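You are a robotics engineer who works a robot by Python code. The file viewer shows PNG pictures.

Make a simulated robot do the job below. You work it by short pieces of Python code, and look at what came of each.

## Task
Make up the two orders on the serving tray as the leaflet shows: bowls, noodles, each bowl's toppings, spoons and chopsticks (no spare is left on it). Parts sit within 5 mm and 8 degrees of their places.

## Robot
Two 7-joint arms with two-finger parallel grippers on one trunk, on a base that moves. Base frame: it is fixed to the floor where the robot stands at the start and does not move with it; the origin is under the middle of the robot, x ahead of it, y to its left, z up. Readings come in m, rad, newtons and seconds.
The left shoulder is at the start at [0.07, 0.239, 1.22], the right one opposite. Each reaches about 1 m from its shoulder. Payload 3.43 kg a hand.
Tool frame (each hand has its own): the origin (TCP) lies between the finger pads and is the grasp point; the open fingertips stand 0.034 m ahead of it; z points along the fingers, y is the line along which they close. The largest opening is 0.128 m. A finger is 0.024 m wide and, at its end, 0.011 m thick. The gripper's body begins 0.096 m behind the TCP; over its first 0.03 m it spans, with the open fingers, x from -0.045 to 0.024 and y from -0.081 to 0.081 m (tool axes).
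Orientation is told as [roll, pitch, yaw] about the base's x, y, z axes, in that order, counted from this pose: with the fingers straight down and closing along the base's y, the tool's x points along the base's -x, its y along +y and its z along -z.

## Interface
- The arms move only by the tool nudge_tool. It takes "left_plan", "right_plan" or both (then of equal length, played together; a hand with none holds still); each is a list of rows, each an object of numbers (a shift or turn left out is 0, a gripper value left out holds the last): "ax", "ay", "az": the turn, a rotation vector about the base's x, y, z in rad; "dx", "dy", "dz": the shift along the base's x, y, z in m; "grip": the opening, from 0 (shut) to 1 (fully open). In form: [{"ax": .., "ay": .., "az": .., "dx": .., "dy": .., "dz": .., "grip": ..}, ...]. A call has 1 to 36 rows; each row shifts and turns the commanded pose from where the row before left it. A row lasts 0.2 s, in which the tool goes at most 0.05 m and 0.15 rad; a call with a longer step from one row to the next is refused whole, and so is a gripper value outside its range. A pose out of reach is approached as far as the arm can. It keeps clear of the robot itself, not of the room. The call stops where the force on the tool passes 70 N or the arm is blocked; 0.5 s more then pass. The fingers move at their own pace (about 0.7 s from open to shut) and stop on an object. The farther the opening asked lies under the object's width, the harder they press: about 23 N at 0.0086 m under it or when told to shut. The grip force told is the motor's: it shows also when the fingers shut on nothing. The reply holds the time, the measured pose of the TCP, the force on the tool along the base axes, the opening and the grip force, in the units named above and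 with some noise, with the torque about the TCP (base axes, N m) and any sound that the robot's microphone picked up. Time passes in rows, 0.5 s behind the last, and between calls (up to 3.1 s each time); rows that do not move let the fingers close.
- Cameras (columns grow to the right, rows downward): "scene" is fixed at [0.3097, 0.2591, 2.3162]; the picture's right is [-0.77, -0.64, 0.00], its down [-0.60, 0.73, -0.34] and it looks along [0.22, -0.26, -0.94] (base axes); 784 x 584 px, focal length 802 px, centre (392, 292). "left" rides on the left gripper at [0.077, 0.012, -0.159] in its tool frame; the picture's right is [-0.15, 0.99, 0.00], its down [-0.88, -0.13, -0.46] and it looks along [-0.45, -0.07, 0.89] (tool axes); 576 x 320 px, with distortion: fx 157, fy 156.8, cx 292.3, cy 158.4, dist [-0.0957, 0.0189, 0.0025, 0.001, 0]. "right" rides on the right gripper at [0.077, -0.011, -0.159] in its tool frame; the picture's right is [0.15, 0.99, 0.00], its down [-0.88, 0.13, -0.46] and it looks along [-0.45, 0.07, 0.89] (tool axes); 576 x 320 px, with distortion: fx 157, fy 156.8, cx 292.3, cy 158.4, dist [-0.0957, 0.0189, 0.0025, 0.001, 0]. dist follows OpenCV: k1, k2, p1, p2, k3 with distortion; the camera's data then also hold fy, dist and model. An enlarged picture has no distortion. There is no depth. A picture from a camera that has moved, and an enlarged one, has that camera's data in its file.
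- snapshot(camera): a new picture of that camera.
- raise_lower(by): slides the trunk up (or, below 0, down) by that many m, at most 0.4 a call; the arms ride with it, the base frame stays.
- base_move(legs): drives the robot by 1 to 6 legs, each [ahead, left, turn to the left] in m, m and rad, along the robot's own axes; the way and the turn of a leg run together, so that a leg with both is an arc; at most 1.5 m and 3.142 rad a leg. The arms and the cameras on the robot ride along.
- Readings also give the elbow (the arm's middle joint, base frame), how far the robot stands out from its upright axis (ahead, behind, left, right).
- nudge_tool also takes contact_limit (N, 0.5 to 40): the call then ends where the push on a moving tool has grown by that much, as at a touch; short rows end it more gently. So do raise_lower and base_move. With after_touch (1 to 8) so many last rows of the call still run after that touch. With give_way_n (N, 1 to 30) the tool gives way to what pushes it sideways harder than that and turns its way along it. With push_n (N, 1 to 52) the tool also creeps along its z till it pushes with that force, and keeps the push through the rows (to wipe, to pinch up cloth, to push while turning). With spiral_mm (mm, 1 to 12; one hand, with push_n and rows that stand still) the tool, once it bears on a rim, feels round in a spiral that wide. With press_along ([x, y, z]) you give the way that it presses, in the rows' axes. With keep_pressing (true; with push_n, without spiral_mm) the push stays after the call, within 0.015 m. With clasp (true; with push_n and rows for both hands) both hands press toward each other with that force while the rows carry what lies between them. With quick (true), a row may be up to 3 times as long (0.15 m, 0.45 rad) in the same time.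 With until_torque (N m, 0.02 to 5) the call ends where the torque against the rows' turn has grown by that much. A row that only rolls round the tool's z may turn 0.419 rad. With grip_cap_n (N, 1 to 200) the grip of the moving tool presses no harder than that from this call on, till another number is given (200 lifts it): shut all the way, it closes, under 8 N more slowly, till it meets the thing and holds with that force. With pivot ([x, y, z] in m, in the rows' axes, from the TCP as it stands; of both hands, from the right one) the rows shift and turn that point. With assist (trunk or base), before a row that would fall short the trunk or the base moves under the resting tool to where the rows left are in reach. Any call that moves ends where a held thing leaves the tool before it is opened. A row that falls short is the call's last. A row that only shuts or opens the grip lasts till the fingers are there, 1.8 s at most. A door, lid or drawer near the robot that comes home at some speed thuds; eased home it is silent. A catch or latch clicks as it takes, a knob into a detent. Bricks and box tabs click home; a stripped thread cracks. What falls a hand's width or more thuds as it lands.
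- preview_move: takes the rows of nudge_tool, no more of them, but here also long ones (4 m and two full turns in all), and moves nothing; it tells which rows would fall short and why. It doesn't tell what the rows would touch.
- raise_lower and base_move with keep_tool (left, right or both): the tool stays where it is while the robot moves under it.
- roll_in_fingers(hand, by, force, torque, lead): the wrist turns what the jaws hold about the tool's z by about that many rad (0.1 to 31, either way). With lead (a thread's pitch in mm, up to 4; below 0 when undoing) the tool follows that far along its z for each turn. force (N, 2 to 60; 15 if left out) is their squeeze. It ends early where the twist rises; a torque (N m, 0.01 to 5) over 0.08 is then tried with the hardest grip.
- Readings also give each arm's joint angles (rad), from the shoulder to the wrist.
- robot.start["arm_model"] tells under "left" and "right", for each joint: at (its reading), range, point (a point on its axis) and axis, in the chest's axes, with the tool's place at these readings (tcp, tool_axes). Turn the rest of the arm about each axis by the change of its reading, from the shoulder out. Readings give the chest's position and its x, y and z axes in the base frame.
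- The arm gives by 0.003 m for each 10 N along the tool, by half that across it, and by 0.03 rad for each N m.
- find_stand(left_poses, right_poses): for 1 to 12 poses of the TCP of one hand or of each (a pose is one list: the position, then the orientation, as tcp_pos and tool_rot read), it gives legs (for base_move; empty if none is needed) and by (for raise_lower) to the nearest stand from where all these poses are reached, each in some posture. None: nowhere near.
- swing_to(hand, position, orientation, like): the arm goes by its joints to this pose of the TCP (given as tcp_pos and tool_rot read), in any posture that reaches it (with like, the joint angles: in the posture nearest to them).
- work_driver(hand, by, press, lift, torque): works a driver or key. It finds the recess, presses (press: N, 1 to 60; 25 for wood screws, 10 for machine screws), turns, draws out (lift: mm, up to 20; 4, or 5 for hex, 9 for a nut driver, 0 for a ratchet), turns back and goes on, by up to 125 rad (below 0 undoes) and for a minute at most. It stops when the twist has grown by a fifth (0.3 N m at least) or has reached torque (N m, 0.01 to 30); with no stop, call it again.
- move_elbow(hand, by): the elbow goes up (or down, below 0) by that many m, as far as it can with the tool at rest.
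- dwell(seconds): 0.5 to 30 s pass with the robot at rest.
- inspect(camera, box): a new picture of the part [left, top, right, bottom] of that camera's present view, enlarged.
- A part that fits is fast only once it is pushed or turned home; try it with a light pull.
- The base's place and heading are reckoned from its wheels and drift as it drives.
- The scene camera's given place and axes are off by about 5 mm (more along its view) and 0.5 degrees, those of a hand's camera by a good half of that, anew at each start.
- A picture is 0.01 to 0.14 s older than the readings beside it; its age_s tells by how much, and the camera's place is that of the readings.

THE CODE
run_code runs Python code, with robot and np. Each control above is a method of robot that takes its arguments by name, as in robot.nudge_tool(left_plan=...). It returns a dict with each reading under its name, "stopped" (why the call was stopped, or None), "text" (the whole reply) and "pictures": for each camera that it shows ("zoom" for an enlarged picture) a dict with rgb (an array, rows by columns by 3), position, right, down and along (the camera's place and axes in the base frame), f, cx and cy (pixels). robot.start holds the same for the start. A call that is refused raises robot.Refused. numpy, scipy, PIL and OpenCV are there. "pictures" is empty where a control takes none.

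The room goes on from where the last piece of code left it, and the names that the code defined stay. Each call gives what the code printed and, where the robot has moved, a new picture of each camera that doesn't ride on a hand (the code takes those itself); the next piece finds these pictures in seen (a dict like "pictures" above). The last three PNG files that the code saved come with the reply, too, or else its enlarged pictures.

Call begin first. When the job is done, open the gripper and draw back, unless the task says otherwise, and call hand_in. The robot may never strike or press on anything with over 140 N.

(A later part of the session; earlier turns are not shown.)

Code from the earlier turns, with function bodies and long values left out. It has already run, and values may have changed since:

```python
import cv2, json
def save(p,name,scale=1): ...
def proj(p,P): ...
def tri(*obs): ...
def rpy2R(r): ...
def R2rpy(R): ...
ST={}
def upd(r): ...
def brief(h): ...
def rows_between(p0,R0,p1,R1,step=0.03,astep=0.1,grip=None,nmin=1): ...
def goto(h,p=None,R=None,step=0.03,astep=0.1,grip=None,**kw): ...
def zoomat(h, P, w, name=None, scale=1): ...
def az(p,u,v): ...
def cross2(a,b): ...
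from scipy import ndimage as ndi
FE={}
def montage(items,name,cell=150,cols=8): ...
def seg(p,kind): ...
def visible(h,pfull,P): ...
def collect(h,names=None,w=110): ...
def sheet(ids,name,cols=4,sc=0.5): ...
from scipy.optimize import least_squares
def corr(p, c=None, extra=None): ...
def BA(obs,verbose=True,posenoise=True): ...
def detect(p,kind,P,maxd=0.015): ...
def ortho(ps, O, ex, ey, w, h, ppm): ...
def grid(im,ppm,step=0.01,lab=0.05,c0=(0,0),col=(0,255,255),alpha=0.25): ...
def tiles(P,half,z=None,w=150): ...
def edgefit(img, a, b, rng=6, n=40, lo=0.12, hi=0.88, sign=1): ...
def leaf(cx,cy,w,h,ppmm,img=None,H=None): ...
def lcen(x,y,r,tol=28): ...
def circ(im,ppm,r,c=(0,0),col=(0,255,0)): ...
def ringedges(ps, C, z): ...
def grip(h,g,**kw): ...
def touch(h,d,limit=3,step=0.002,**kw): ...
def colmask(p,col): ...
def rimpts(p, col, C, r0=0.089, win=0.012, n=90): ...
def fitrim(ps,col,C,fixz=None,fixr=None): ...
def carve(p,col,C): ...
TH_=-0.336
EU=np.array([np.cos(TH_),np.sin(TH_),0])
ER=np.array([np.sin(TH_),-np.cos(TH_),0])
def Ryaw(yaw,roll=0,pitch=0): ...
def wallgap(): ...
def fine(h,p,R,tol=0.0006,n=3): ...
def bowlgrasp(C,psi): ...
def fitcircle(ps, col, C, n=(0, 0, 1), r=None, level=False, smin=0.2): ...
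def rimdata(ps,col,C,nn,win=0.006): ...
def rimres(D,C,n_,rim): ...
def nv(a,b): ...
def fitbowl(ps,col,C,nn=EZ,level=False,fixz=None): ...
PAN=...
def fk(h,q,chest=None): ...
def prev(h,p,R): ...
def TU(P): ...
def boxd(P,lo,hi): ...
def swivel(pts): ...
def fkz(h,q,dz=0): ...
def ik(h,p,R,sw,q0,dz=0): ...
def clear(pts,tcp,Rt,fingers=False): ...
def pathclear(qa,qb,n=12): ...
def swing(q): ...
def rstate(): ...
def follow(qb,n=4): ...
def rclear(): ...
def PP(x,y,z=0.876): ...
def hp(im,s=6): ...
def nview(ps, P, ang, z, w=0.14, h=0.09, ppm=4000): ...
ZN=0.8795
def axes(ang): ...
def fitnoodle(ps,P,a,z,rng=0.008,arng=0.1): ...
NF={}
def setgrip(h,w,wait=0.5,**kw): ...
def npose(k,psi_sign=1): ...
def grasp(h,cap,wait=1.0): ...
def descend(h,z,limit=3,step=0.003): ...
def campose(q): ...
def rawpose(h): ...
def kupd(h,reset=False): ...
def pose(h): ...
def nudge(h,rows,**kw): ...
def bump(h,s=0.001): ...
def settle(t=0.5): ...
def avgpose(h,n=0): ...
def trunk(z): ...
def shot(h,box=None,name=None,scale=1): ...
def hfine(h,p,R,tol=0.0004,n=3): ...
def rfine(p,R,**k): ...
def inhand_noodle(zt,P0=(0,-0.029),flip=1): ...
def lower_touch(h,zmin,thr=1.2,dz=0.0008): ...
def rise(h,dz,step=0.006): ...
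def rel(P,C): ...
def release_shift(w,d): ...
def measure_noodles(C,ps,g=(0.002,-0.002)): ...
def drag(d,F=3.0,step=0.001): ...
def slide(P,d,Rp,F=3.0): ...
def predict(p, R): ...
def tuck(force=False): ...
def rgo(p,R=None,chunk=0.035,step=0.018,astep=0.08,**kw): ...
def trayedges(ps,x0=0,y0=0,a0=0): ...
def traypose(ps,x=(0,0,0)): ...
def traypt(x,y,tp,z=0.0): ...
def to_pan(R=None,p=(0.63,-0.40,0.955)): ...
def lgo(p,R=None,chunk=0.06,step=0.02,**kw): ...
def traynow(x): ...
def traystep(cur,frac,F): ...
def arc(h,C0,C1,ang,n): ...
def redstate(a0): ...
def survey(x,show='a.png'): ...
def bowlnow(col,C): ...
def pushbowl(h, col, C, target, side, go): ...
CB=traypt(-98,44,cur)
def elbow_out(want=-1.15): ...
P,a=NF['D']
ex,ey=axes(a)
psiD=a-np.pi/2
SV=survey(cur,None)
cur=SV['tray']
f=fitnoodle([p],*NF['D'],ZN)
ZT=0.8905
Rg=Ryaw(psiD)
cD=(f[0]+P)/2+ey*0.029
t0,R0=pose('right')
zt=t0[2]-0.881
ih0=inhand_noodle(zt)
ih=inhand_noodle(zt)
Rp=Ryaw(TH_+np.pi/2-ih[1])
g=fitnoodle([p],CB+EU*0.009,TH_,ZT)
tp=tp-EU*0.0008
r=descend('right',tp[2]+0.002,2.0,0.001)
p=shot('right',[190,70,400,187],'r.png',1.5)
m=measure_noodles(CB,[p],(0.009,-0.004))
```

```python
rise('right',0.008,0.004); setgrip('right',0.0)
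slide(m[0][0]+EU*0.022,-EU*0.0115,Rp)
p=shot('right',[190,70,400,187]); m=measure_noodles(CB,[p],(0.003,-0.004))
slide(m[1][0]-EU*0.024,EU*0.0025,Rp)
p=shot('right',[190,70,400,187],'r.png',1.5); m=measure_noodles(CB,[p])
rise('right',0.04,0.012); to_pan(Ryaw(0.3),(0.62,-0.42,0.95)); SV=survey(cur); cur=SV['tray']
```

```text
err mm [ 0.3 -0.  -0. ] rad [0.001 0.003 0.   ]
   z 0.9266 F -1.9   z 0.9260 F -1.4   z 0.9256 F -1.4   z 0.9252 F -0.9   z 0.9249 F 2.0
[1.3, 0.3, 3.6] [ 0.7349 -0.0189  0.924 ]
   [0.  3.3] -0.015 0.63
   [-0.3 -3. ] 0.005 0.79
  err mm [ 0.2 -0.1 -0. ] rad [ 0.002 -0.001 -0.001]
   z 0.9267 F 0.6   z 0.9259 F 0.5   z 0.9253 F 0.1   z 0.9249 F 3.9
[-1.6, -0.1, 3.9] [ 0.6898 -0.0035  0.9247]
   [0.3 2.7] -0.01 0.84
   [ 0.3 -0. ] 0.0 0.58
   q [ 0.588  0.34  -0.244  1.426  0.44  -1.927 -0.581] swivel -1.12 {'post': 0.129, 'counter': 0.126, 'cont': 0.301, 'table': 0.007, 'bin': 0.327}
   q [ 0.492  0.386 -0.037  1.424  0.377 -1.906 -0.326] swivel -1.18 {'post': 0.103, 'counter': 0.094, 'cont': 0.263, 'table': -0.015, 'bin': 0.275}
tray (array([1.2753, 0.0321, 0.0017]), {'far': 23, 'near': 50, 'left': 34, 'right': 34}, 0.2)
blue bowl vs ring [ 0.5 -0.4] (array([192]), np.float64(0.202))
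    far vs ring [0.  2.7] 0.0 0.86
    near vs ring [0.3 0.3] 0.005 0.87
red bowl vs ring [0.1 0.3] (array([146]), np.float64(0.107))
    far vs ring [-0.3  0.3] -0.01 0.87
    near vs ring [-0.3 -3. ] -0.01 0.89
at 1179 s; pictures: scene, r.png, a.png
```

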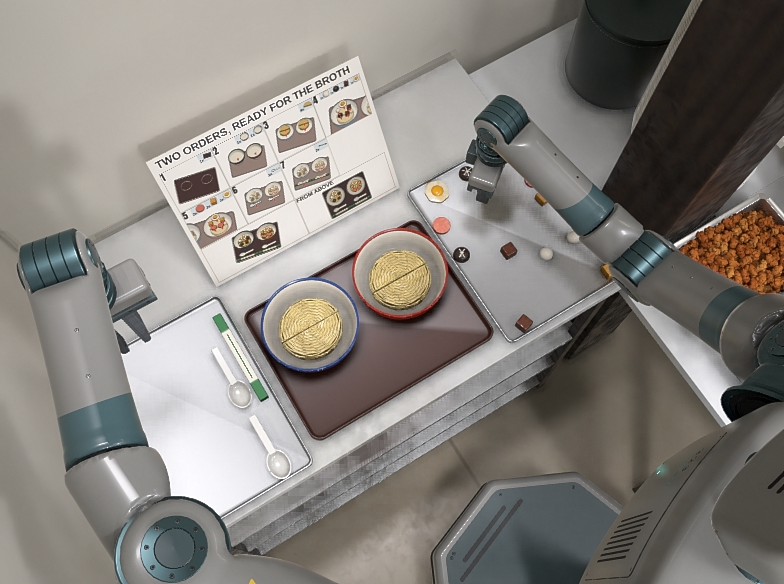

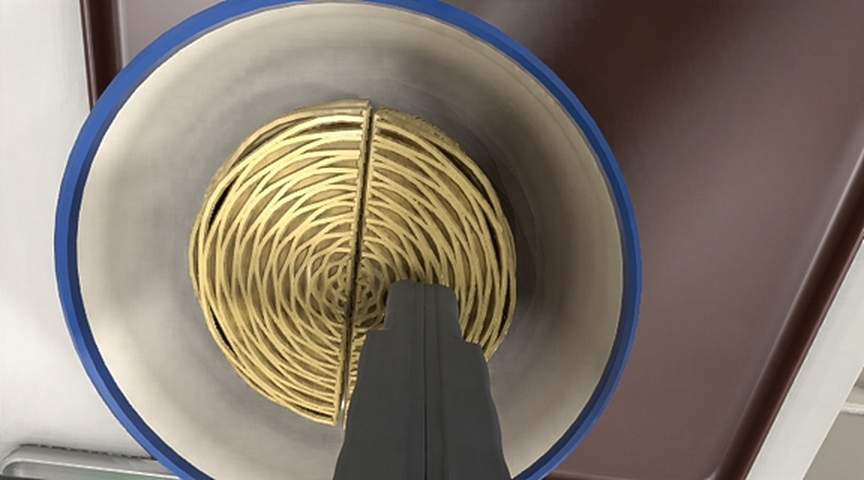

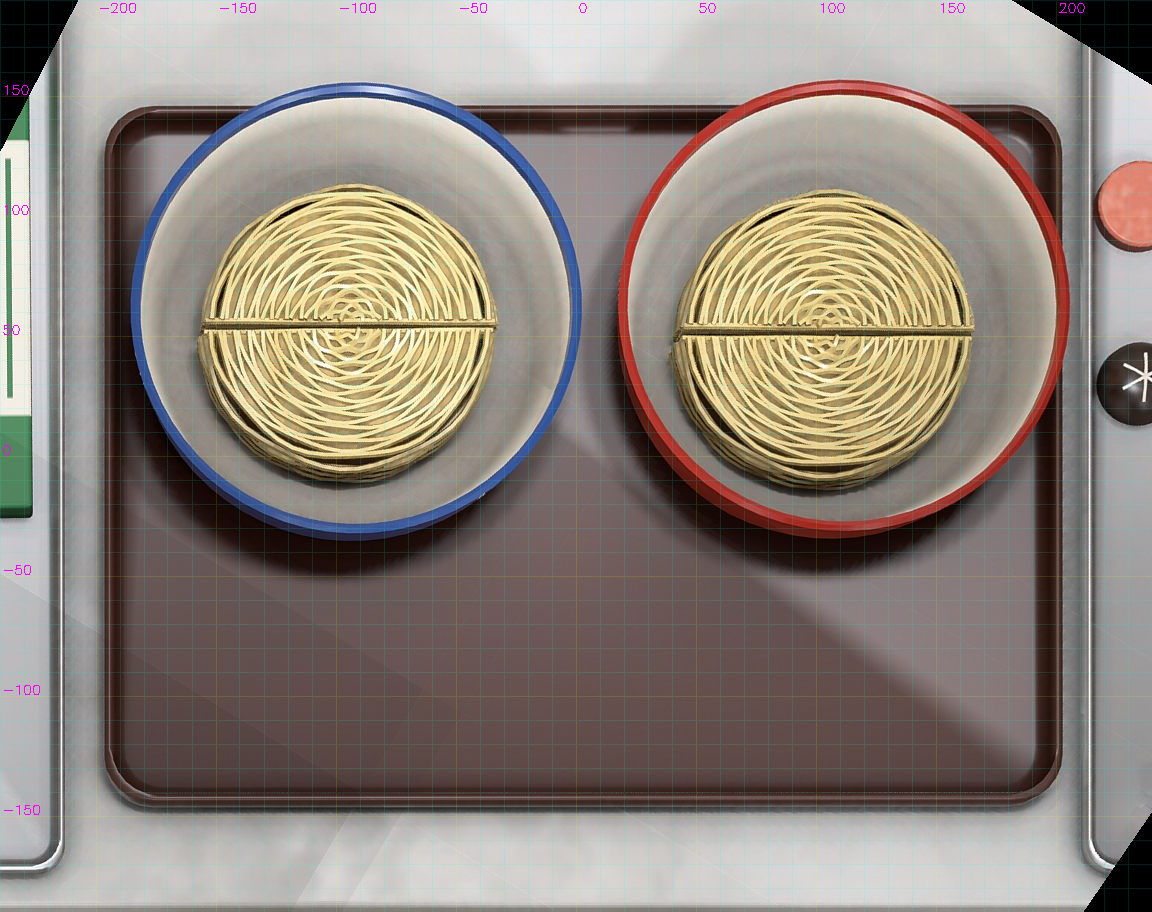

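```python
setgrip('right',0.128)
rgo([0.665,-0.50,0.925],Ryaw(-1.9)); rstate()
e1=zoomat('right',FE['egg1']['P'],110); m2=zoomat('right',FE['mush2']['P'],100); h1=zoomat('right',FE['ham1']['P'],110); e2=zoomat('right',FE['egg2']['P'],100)
rgo([0.60,-0.42,0.93],Ryaw(-1.2)); rstate()
SE={n:zoomat('scene',FE[n]['P'],125) for n in('egg1','egg2','mush2')}
ims=[]
for n,ps in(('egg1',[e1,SE['egg1']]),('egg2',[e2,SE['egg2']])):
    for p in ps: ims.append(grid(ortho(p,np.r_[FE[n]['P'][:2],0.8605],ER,EU,0.066,0.066,6000),6000,0.005,0.025,alpha=0.12))
ims+= [grid(leaf(x,81.2,66,66,6),6000,0.005,0.025,alpha=0.12) for x in(-97.7,98.5)]
save(np.vstack([np.hstack([ims[0],ims[1],ims[4]]),np.hstack([ims[2],ims[3],ims[5]])]),'a.png')
```

```text
q [ 0.714  0.19   0.492  1.018 -0.187 -1.731  1.375] swivel -1.77 {'post': 0.15, 'counter': 0.174, 'cont': 0.355, 'table': -0.015, 'bin': 0.238}
   q [ 0.468  0.136  0.319  1.463 -0.028 -1.941  0.845] swivel -1.60 {'post': 0.177, 'counter': 0.129, 'cont': 0.347, 'table': -0.015, 'bin': 0.28}
at 1193 s; pictures: scene, a.png
```

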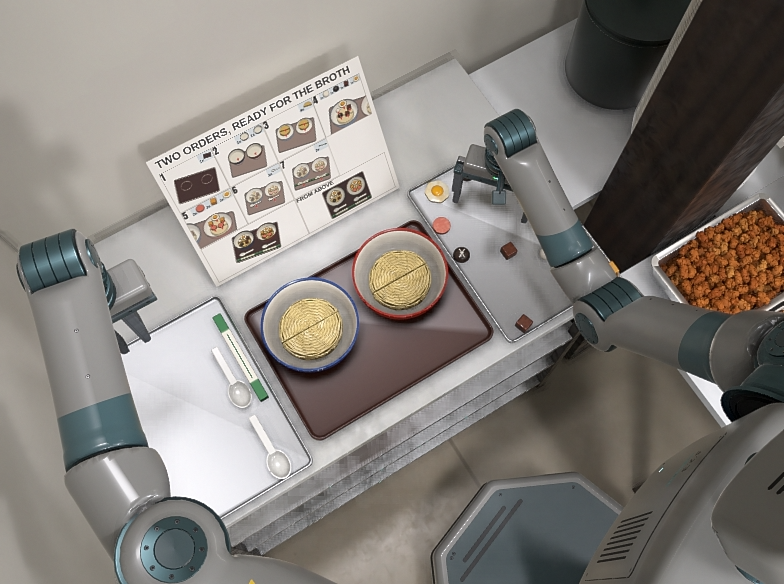

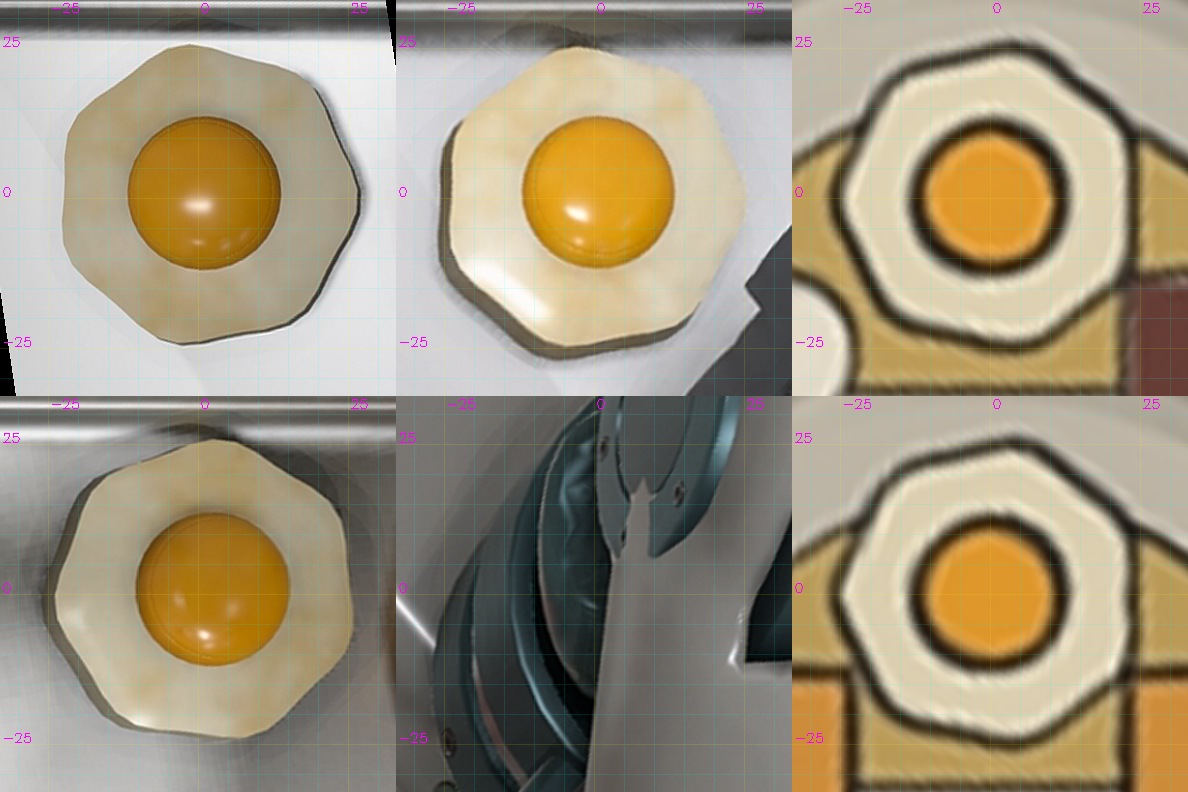

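```python
def yolk(p,P,z):
    # centre and radius of the yolk's outline on the plane z
    im=ortho(p,np.r_[P[:2],z],ER,EU,0.05,0.05,8000); hsv=cv2.cvtColor(cv2.GaussianBlur(im,(0,0),1.5),cv2.COLOR_RGB2HSV); m=hsv[...,1]>150
    lab,n=ndi.label(m); m=ndi.binary_fill_holes(lab==np.argmax(np.bincount(lab.ravel())[1:])+1); cs=max(cv2.findContours(m.astype(np.uint8),0,1)[0],key=len)[:,0].astype(float)
    xy=np.c_[cs[:,0]+.5-200,200-cs[:,1]-.5]/8; v=corr(p)['position']-np.r_[P[:2],z]; v=np.array([v@ER,v@EU])/v[2]
    s=least_squares(lambda x:np.hypot(*(xy-x[:2]).T)-x[2],[0,0,12.5],loss='soft_l1',f_scale=0.15)
    return np.r_[(np.array(P)+ER*s.x[0]/1000+EU*s.x[1]/1000)[:2],z],round(s.x[2],2)
for p in(e1,SE['egg1']): print(yolk(p,FE['egg1']['P'],0.8597))
E1=yolk(SE['egg1'],FE['egg1']['P'],0.8597)[0]
psi=TH_-0.03; Rg=Ryaw(psi); c=E1+ER*0.0008
setgrip('right',0.057); trunk(1.43)
rgo([c[0],c[1],0.925],Rg); rgo([c[0],c[1],0.905],Rg); rfine([c[0],c[1],0.903],Rg); rstate()
p=shot('right',[230,110,360,182],'r.png',1.5); y=yolk(p,E1,0.8597); print(y,rel(y[0],E1))
r=descend('right',0.8905,2.5,0.002); rfine([c[0],c[1],0.8905],Rg,n=1); lower_touch('right',0.884,1.5,0.0006); brief('right')
p=shot('right',[230,110,360,182],'r2.png',1.5)
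```

```text
(array([ 0.7144, -0.4012,  0.8597]), np.float64(12.66))
(array([ 0.7147, -0.4014,  0.8597]), np.float64(12.5))
  err mm [ 0.1 -0.2 -0.2] rad [ 0.     0.001 -0.002]
   q [ 0.74   0.229  0.045  0.902  0.138 -1.655  0.185] swivel -1.42 {'post': 0.178, 'counter': 0.178, 'cont': 0.358, 'table': -0.015, 'bin': 0.312}
(array([ 0.716 , -0.3996,  0.8597]), np.float64(12.6)) [-2.1  0.7]
  err mm [0.  0.2 0.4] rad [ 0.     0.001 -0.002]
   z 0.8895 F -0.5   z 0.8889 F 0.2   z 0.8882 F 0.2   z 0.8876 F 0.1   z 0.8872 F 0.1   z 0.8871 F 0.8   z 0.8870 F 2.6
right t 1222.4 pos [ 0.7132 -0.402   0.8878] rot [-0.001  0.    -0.362] F [-0.7, 0.9, 2.7] T [-0.06, 0.06, 0.0] open 0.057 gf 0.2 
   elbow [0.3736, -0.3365, 1.146] q [0.747, 0.225, 0.044, 0.848, 0.136, -1.606, 0.182] stop None
at 1222 s; pictures: scene, r.png, r2.png
```

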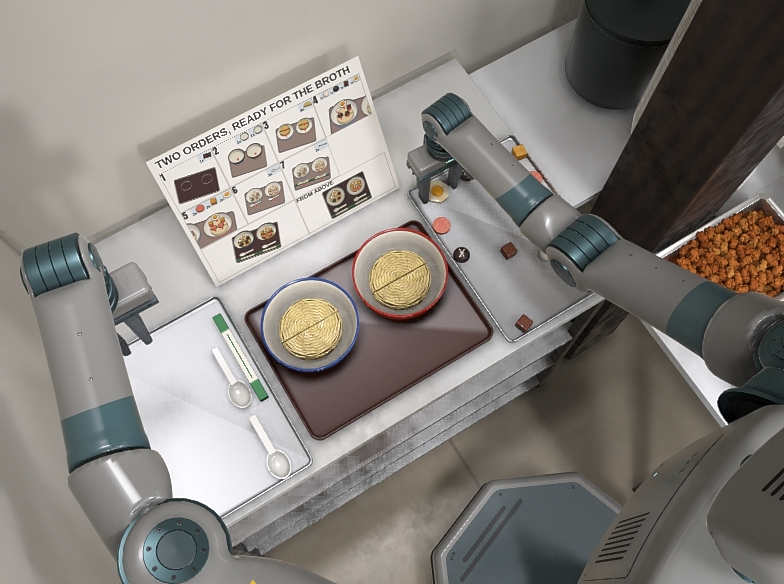

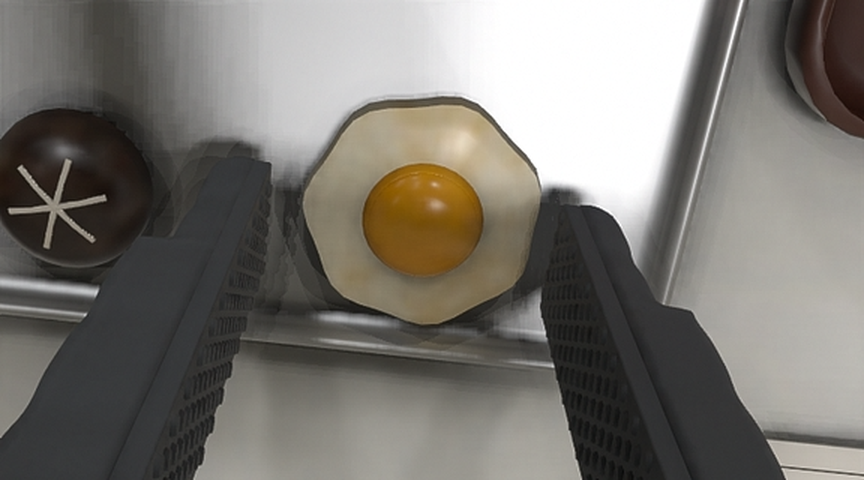

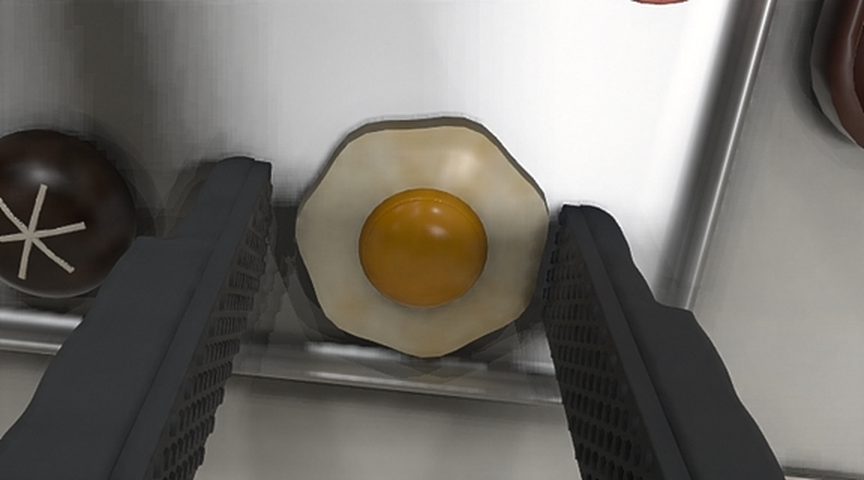

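```python
ZP=0.8873
nudge('right',[dict(dz=0.0013)]); nudge('right',[dict(dx=float(-ER[0]*0.0018),dy=float(-ER[1]*0.0018))]); settle(1); print(pose('right')[0],ST['right_ft_force'])
grasp('right',8); t0,R0=pose('right')
def inhand_yolk(zt):
    p=shot('right',[230,110,360,182],'r2.png',1.5); t,R=p['tcp'],p['R']; P=t+R@[0,0,zt]; y=yolk(p,P,P[2]); return R.T@(y[0]-t),y[1]
zt=t0[2]-0.8597; print(zt,inhand_yolk(zt))
rise('right',0.012,0.002); settle(1); ih=inhand_yolk(zt); print(ih,ST['right_opening'],ST['right_gripper_force'],ST['right_ft_force'])
```

```text
[ 0.7145 -0.4006  0.8883] [-0.9, 0.0, 0.6]
  grip 0.0489 6.6 [-0.6, 1.3, 1.4]
0.028379088665190566 (array([-0.0005,  0.0004,  0.0284]), np.float64(12.61))
(array([-0.0005,  0.0004,  0.0284]), np.float64(12.57)) 0.0489 6.6 [0.3, 0.6, 0.2]
at 1229 s; pictures: scene, r2.png
```

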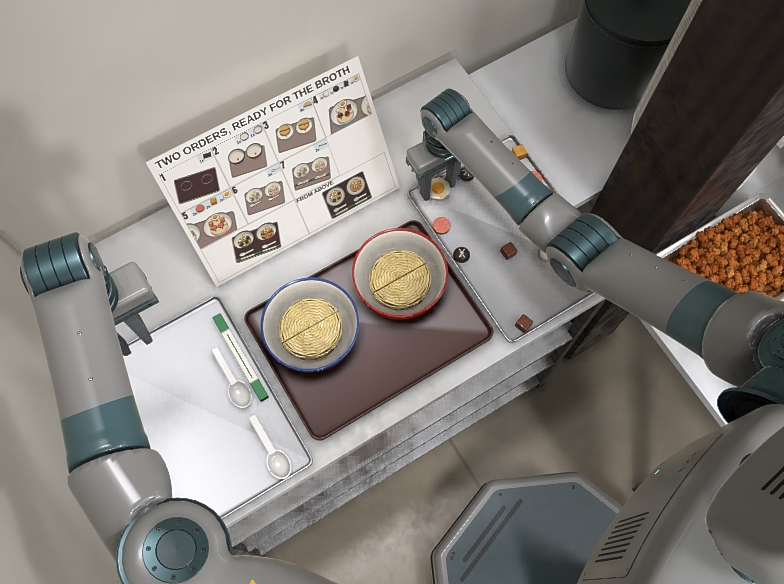

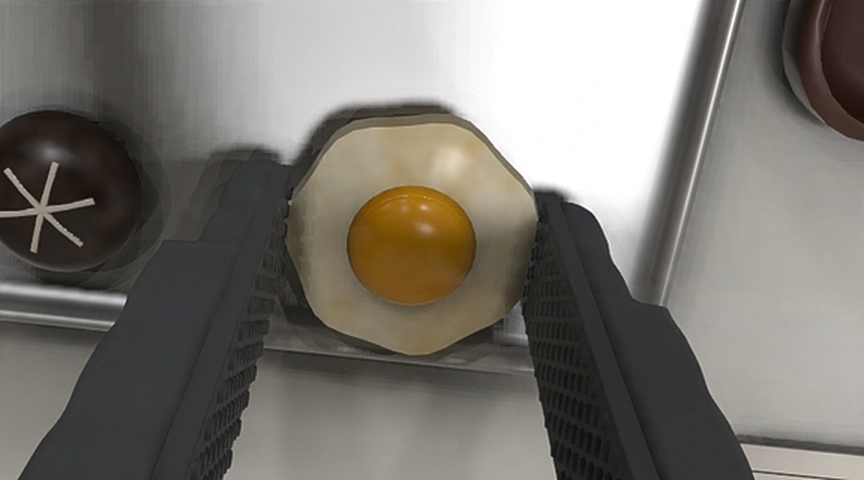

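```python
def goyaw(p,psi,pitch=0):
    # move while turning about z by the stated way (not the shortest)
    t,R=pose('right'); q7=ST['right_joint angles'][6]; psi0=R2rpy(R)[2]; psi0=psi0+2*np.pi*np.round((0.3-q7-psi0)/(2*np.pi))
    n=int(max(1,np.ceil(abs(psi-psi0)/1.5)))
    for i in range(1,n+1): rgo(t+(np.array(p)-t)*i/n,Ryaw(psi0+(psi-psi0)*i/n))
def local_offset(col,name=None):
    p=shot('right',[170,50,420,189],name,1.5); C=SV[col]; offs=[];w=[]
    try:
        f=fitbowl([p],col,C,level=True,fixz=0.916); o=f[0]-C; print('  bowl',rel(f[0],C),f[2:]); 
        if f[2][0]>40: offs.append(o); w.append(1)
    except Exception as e: print('  no rim')
    for nm in('far','near'):
        g0=SV[col+nm]; g=fitnoodle([p],g0[0],g0[1],ZT,rng=0.005,arng=0.02); print('  ',nm,rel(g[0],g0[0]),g[2])
        if g[2]>0.45: offs.append(g[0]-g0[0]); w.append(1)
    o=np.mean(offs,0) if offs else np.zeros(3); o[2]=0; print('  offset',rel(o,[0,0,0])); return o
def place_at(col,x,y): 
    C=(np.r_[SV[col][:2],0]+traypt(-98 if col=='blue' else 98,44,cur))/2; ex,ey=axes(TH_+cur[2]); return C+ex*x/1000+ey*y/1000
t,R=pose('right'); rgo([t[0]-0.01,t[1]+0.005,0.975],R)
goyaw([0.68,-0.2,0.975],1.0); trunk(1.39); rstate()
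psi=TH_+np.pi; Rp=Ryaw(psi); tg=place_at('blue',0,37); zrel=0.925+(t0[2]-ZP); tp=np.r_[(tg-Rp@ih[0])[:2],zrel]; print(tp)
goyaw([tp[0],tp[1],0.975],psi); rstate(); print(inhand_yolk(zt))
rgo(tp+[0,0,0.03],Rp); rfine(tp+[0,0,0.008],Rp)
o=local_offset('blue','r.png'); ps=zoomat('scene',tg+[0,0,0.9],125,'a.png')
```

```text
q [ 0.728  0.169 -0.365  1.389  0.41  -2.016 -0.637] swivel -1.19 {'post': 0.214, 'counter': 0.17, 'cont': 0.386, 'table': 0.009, 'bin': 0.383}
[ 0.7469 -0.0234  0.9258]
   q [ 1.058 -0.024 -0.848  0.853  0.702 -1.681 -2.183] swivel -0.84 {'post': 0.305, 'counter': 0.328, 'cont': 0.483, 'table': 0.01, 'bin': 0.469}
(array([-0.0006,  0.0004,  0.0284]), np.float64(12.64))
  err mm [ 0.  -0.1 -0. ] rad [0.002 0.001 0.003]
  bowl [ 0.9 -0.6] (array([62]), np.float64(0.271))
   far [ 1.3 -0. ] 0.15
   near [ 1.  -0.3] 0.62
  offset [ 0.9 -0.4]
at 1252 s; pictures: scene, r2.png, r.png, a.png
```

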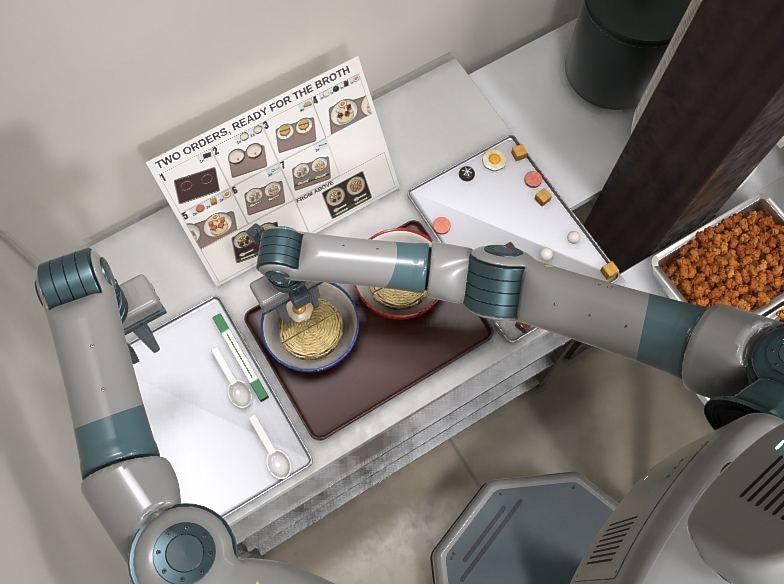

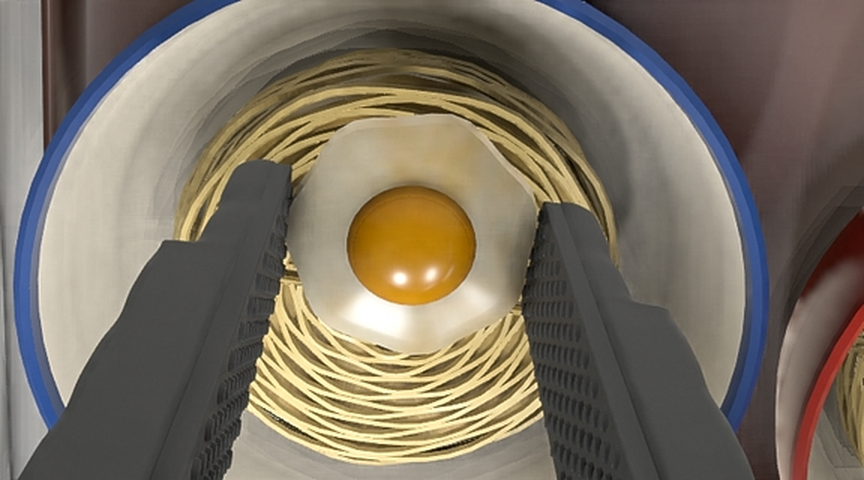

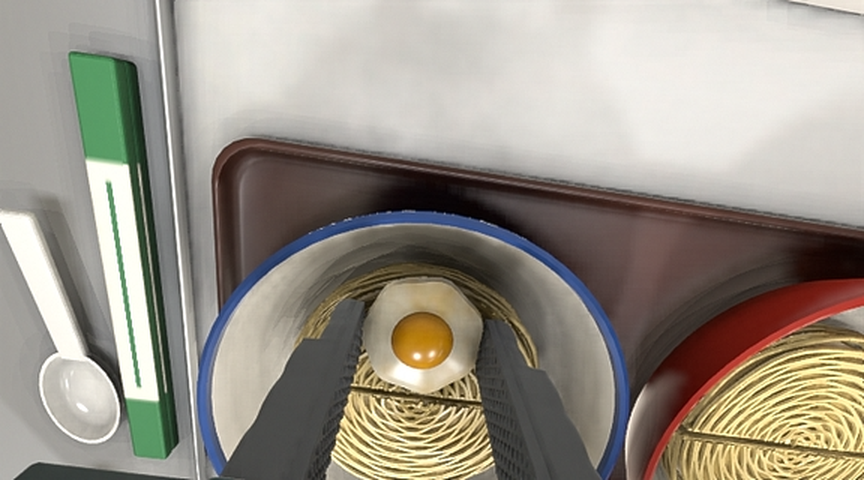

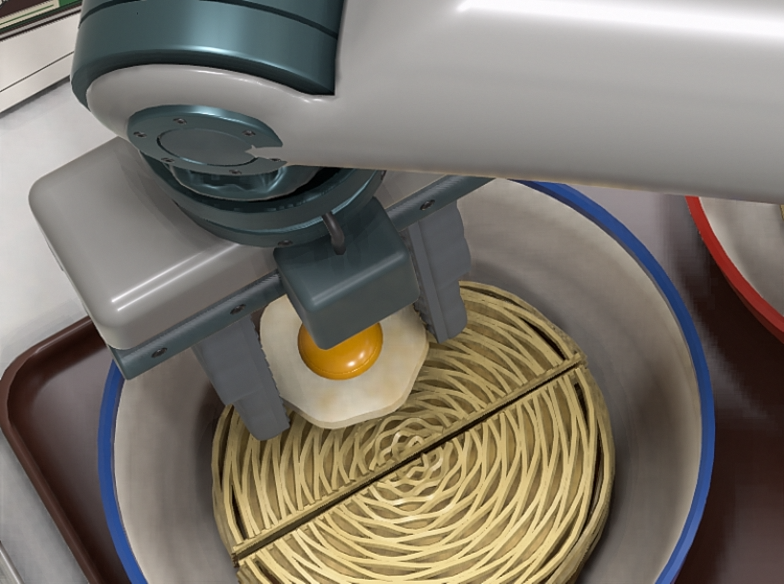

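```python
def setdown(tp,Rp,w,thr=1.0,up=0.02):
    goto('right',tp+[0,0,0.004],Rp,step=0.002); rfine(tp+[0,0,0.0018],Rp,n=2)
    lower_touch('right',tp[2]-0.0022,thr,0.0005)
    nudge('right',[dict(dz=0.0003)]); setgrip('right',w,1.0); rise('right',up,0.003)
setdown(tp+o,Rp,0.056)
o2=local_offset('blue'); p=shot('right',[230,90,370,168],'r.png',1.5); y=yolk(p,tg,0.8972); print('hand',rel(y[0]-o2,tg),y[1])
rise('right',0.035,0.012)
goyaw([0.69,-0.14,0.975],0.8); to_pan(Ryaw(0.0),(0.63,-0.42,0.95))
ps=zoomat('scene',tg+[0,0,0.9],125); y=yolk(ps,tg,0.8972); print('scene',rel(y[0],tg),y[1])
def bowlview(col,z,ps=None,name='a.png'):
    C=place_at(col,0,0); ps=ps or zoomat('scene',C+[0,0,0.9],125); ex,ey=axes(TH_+cur[2])
    a=ortho(ps,np.r_[C[:2],z],ex,ey,0.14,0.14,4400); b=leaf(-97.9 if col=='blue' else 98.3,44.3,140,140,4.4)
    save(np.hstack([grid(a,4400,alpha=0.12),grid(b,4400,alpha=0.12)]),name)
bowlview('blue',0.8972,ps)
```

```text
err mm [ 0.  -0.1 -0.1] rad [-0.001 -0.     0.   ]
   z 0.9274 F 0.2   z 0.9272 F -0.8   z 0.9267 F 0.8   z 0.9263 F 0.4   z 0.9260 F 0.4   z 0.9254 F 0.2   z 0.9249 F 1.5
  bowl [ 0.4 -2. ] (array([78]), np.float64(0.206))
   far [ 0.7 -1.7] 0.37
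   near [ 0.7 -2. ] 0.71
  offset [ 0.6 -2. ]
hand [-0.2  0.5] 12.62
   q [ 0.583  0.286 -0.157  1.429  0.353 -1.967 -0.284] swivel -1.22 {'post': 0.148, 'counter': 0.13, 'cont': 0.318, 'table': 0.01, 'bin': 0.344}
   q [ 0.515  0.346  0.012  1.388  0.311 -1.906 -0.079] swivel -1.25 {'post': 0.117, 'counter': 0.101, 'cont': 0.28, 'table': -0.015, 'bin': 0.268}
scene [-0.4  1.9] 12.42
at 1297 s; pictures: scene, r.png, a.png
```

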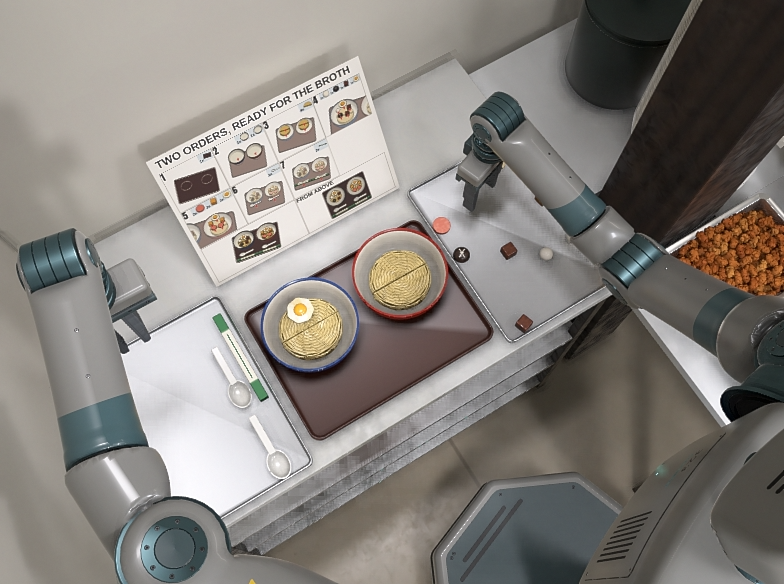

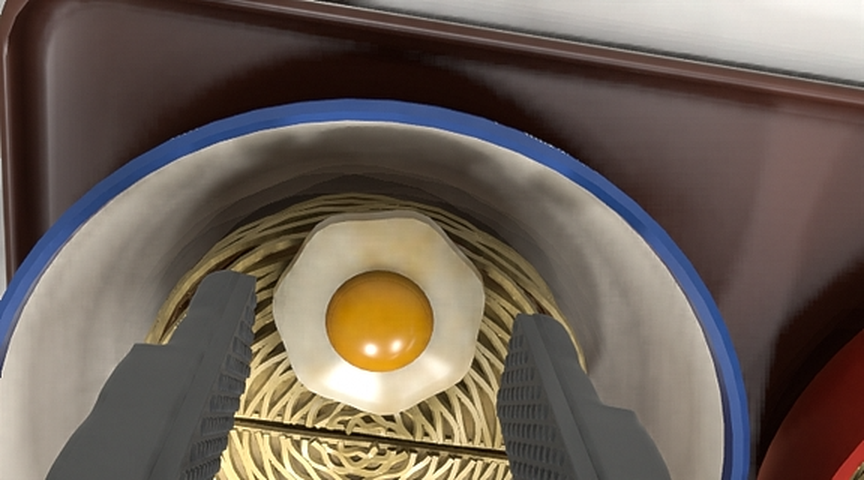

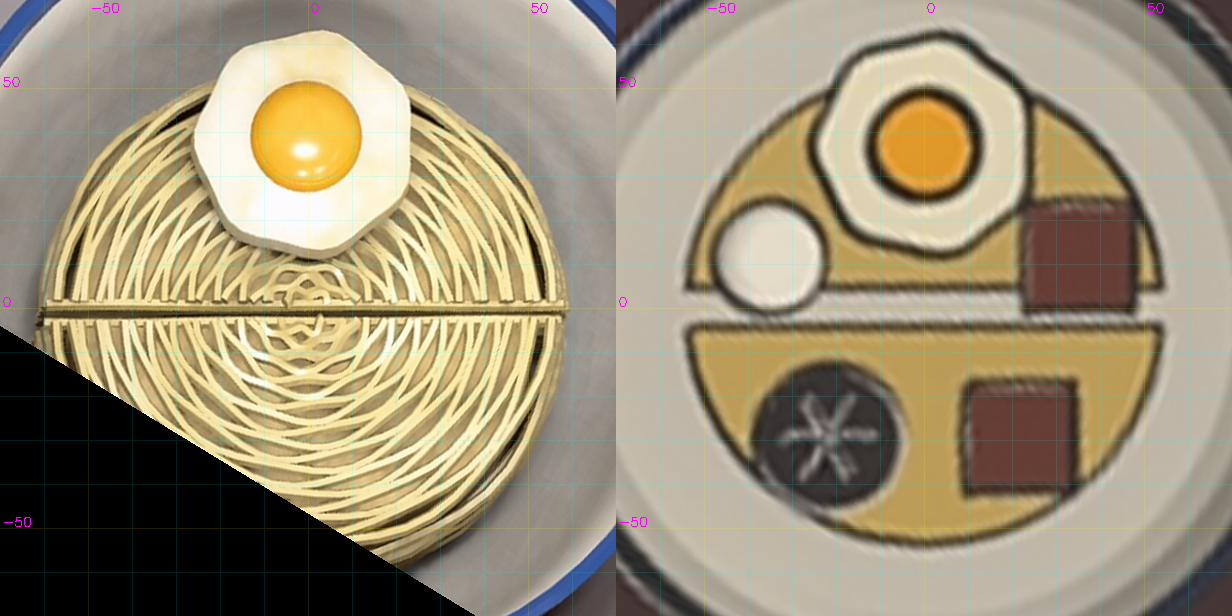

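```python
def star(p,P,z):
    ppm=8000; im=ortho(p,np.r_[P[:2],z],ER,EU,0.044,0.044,ppm); g=cv2.GaussianBlur(im.astype(np.float32).mean(2),(0,0),1.5); N=im.shape[0]
    th=g-cv2.morphologyEx(g,cv2.MORPH_OPEN,cv2.getStructuringElement(2,(21,21))); r=np.arange(2,8.5,0.25)*8
    def score(x):
        aa=x[2]+np.arange(6)[:,None]*np.pi/3
        return -ndi.map_coordinates(th,[N/2-.5-x[1]*8-r*np.sin(aa),N/2-.5+x[0]*8+r*np.cos(aa)],order=1).mean()
    best=min(((score([a,b,c]),[a,b,c]) for a in np.arange(-5,5.1,0.5) for b in np.arange(-5,5.1,0.5) for c in np.arange(-0.52,0.53,0.08)),key=lambda v:v[0])
    from scipy.optimize import minimize
    x=minimize(score,best[1],method='Nelder-Mead').x
    return np.r_[(np.array(P)+ER*x[0]/1000+EU*x[1]/1000)[:2],z],round(float(x[2]),3),round(-score(x)),im
M=FE['mush2']['P'].copy(); s0=star(SE['mush2'] if False else PAN[0],M,0.8668); s1=star(m2,M,0.8668); print(s0[:3],s1[:3])
setgrip('right',0.042); Rg=Ryaw(TH_+s1[1]); c=(s0[0]+s1[0])/2
rgo([c[0],c[1],0.925],Rg); rfine([c[0],c[1],0.91],Rg); rstate()
p=shot('right',[230,110,360,182],'r.png',1.5); s2=star(p,c,0.8668); print(s2[:3],rel(s2[0],c))
save(np.hstack([s0[3],s1[3],s2[3]]),'a.png')
```

```text
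(array([ 0.6929, -0.4724,  0.8668]), 0.262, 181) (array([ 0.6925, -0.473 ,  0.8668]), 0.256, 119)
  err mm [-0.2  0.2  0.2] rad [0.    0.002 0.001]
   q [ 0.717  0.361 -0.007  0.895  0.278 -1.63  -0.136] swivel -1.27 {'post': 0.121, 'counter': 0.155, 'cont': 0.306, 'table': -0.015, 'bin': 0.239}
(array([ 0.6935, -0.4708,  0.8668]), 0.261, 88) [-2.   0.1]
at 1303 s; pictures: scene, r.png, a.png
```

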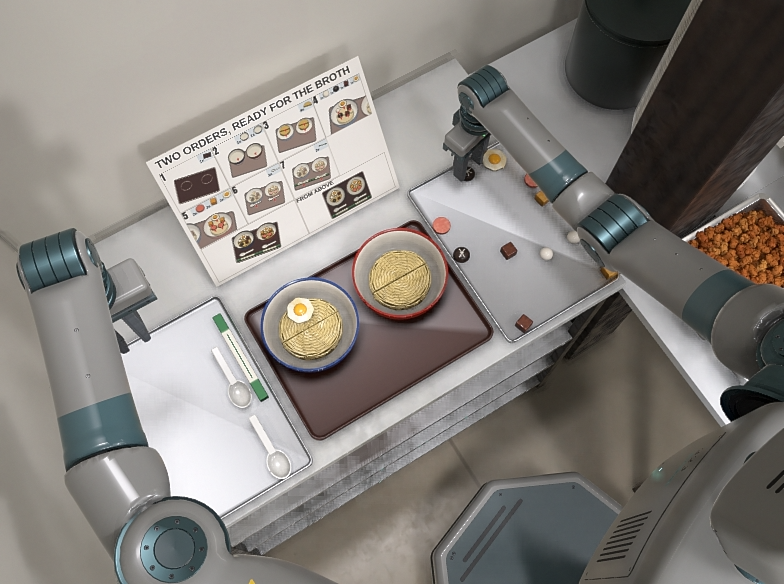

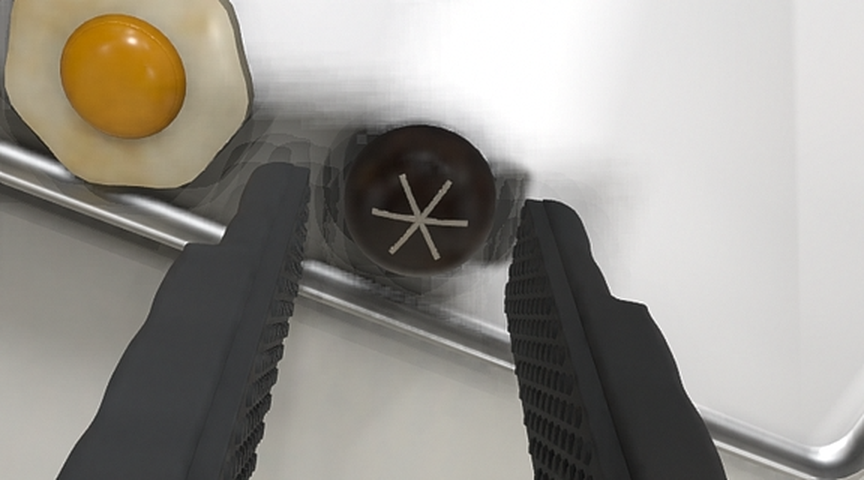

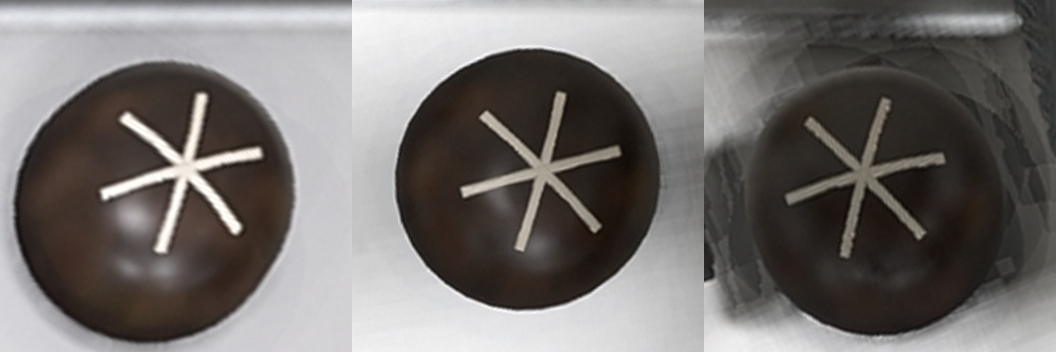

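```python
import inspect as _ins
import types
names=[k for k,v in list(globals().items()) if isinstance(v,types.FunctionType)]
print(names)
rstate()
```

```text
['save', 'ray', 'onz', 'proj', 'tri', 'rpy2R', 'R2rpy', 'upd', 'pose', 'brief', 'rows_between', 'nudge', 'goto', 'shot', 'zoomat', 'az', 'cross2', 'seg', 'detect', 'montage', '_seg', 'visible', 'collect', 'sheet', 'least_squares', 'corr', 'BA', '_detect', 'ortho', 'grid', 'tiles', 'edgefit', 'leaf', 'lcen', 'circ', 'ringedges', 'grip', 'settle', 'touch', 'colmask', 'rimpts', 'fitrim', 'carve', 'Ryaw', 'wallgap', 'fine', 'avgpose', 'bowlgrasp', 'fitcircle', 'rimdata', 'rimres', 'nv', 'fitbowl', 'fk', 'prev', 'TU', 'boxd', 'clear', 'swivel', 'fkz', 'ik', 'pathclear', '_clear', 'swing', 'rstate', 'follow', 'rclear', 'tuck', 'rgo', 'PP', 'hp', 'nview', 'axes', 'fitnoodle', 'trunk', 'setgrip', 'rfine', 'npose', 'grasp', 'descend', 'campose', 'rawpose', 'kupd', 'bump', 'hfine', 'inhand_noodle', 'lower_touch', 'rise', 'rel', 'release_shift', 'measure_noodles', 'drag', 'slide', 'predict', 'trayedges', 'traypose', 'traypt', 'to_pan', 'lgo', 'traynow', 'traystep', 'arc', 'redstate', 'survey', 'bowlnow', 'pushbowl', 'elbow_out', 'yolk', 'inhand_yolk', 'goyaw', 'local_offset', 'place_at', 'setdown', 'bowlview', 'star']
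   q [ 0.717  0.361 -0.007  0.895  0.278 -1.63  -0.136] swivel -1.27 {'post': 0.121, 'counter': 0.155, 'cont': 0.306, 'table': -0.015, 'bin': 0.239}
at 1303 s; pictures: none, as the robot has not moved
```

```python
p=shot('right',[200,80,390,186],'r.png',1.5)
s=star(p,np.r_[s2[0][:2],0.867],0.867); print(s[:3],rel(s[0],pose('right')[0]))
shot('scene',None,'s.png',1.5); brief('right'); print(FE['mush2'])
```

```text
(array([ 0.6935, -0.4708,  0.867 ]), 0.263, 99) [-2.1 -0.2]
right t 1302.8 pos [ 0.6935 -0.4724  0.9106] rot [ 0.    -0.005 -0.081] F [0.2, 0.4, 0.3] T [-0.01, 0.0, 0.06] open 0.0417 gf 0.0 
   elbow [0.3561, -0.3904, 1.1572] q [0.717, 0.361, -0.007, 0.895, 0.278, -1.63, -0.136] stop None
{'kind': 'mush', 'P': array([ 0.6925, -0.4711,  0.8676])}
at 1303 s; pictures: r.png, s.png
```

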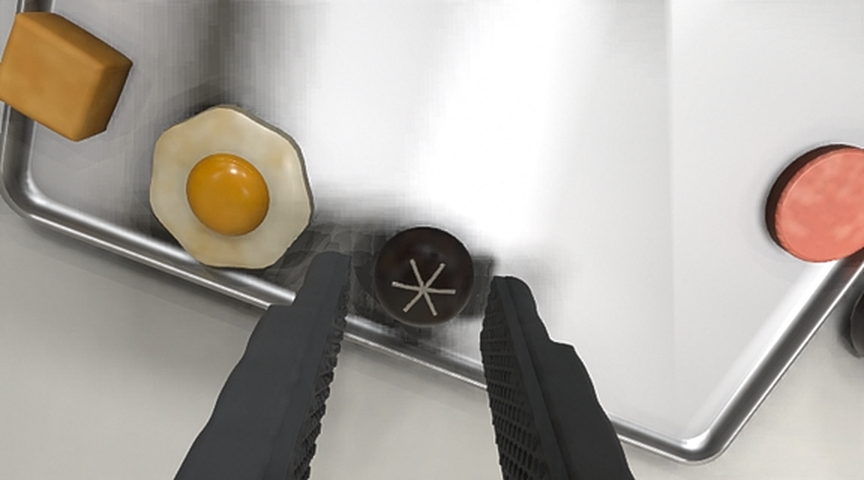

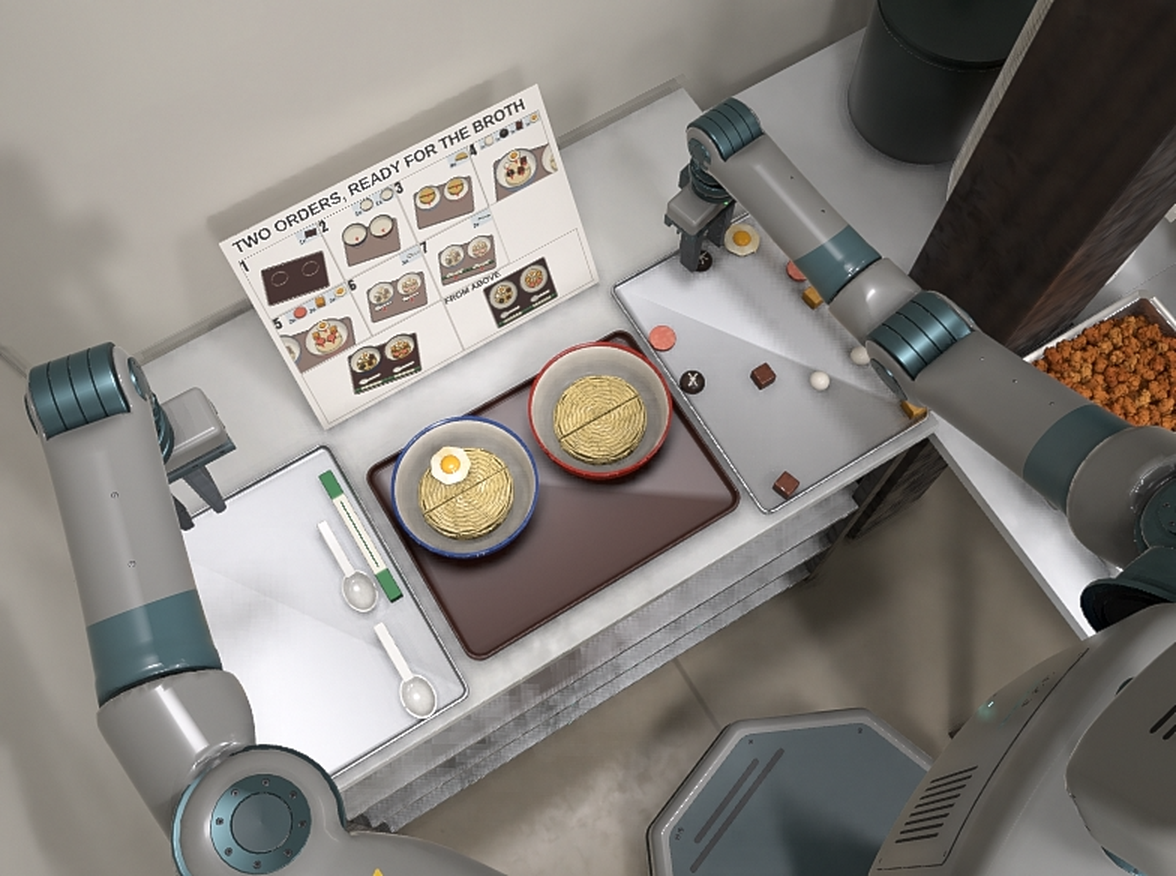

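```python
Pm=np.r_[(0.7*s[0]+0.3*FE['mush2']['P'])[:2],0.91]
rfine(Pm,Rg)
descend('right',ZP+0.0015,3,0.003); rfine(np.r_[Pm[:2],ZP+0.0012],Rg)
brief('right')
shot('right',[200,80,390,186],'r.png',1.5)
```

```text
err mm [-0.3 -0.4 -0.2] rad [ 0.    -0.001 -0.002]
  err mm [ 0.1 -0.3 -0.1] rad [ 0.    -0.002 -0.002]
right t 1307.5 pos [ 0.6927 -0.4706  0.8884] rot [-0.001  0.003 -0.076] F [0.0, 0.1, -0.3] T [0.01, 0.02, -0.02] open 0.0417 gf 0.0 
   elbow [0.3642, -0.3869, 1.1612] q [0.726, 0.351, -0.016, 0.819, 0.271, -1.571, -0.15] stop None
at 1308 s; pictures: scene, r.png
```

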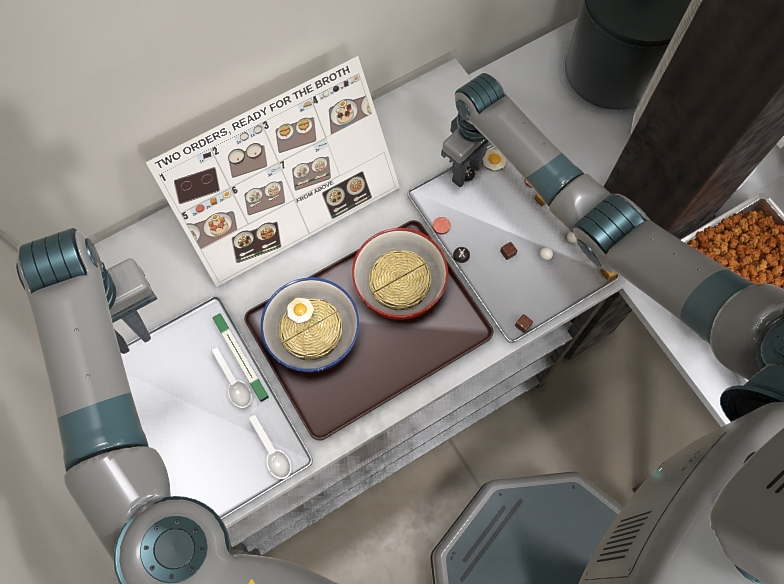

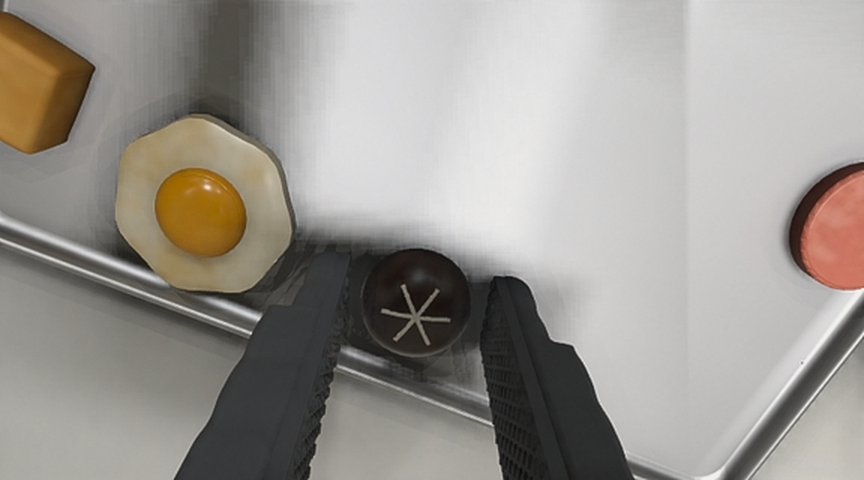

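```python
grasp('right',8); zg=pose('right')[0][2]; wg=ST['right_opening']
rise('right',0.012,0.003); settle(0.5); brief('right')
def inhand_star(zt,name='r.png'):
    p=shot('right',[230,110,360,182],name,1.5); t,R=p['tcp'],p['R']; P=t+R@[0,0,zt]; s=star(p,P,P[2]); return R.T@(s[0]-t), s[1]-(R2rpy(R)[2]-TH_), s[2]
ih=inhand_star(zg-0.867); print(zg,wg,ih)
```

```text
grip 0.033 6.8 [0.3, -0.5, 2.1]
right t 1311.5 pos [ 0.6929 -0.4712  0.9018] rot [ 0.004  0.004 -0.086] F [0.5, -0.4, -0.3] T [0.01, -0.01, 0.01] open 0.033 gf 6.4 
   elbow [0.3593, -0.3874, 1.1589] q [0.724, 0.356, -0.009, 0.855, 0.276, -1.604, -0.14] stop None
0.8887992336349765 0.033 (array([-0.0009,  0.0003,  0.0218]), np.float64(0.008029315191513064), 75)
at 1311 s; pictures: scene, r.png
```

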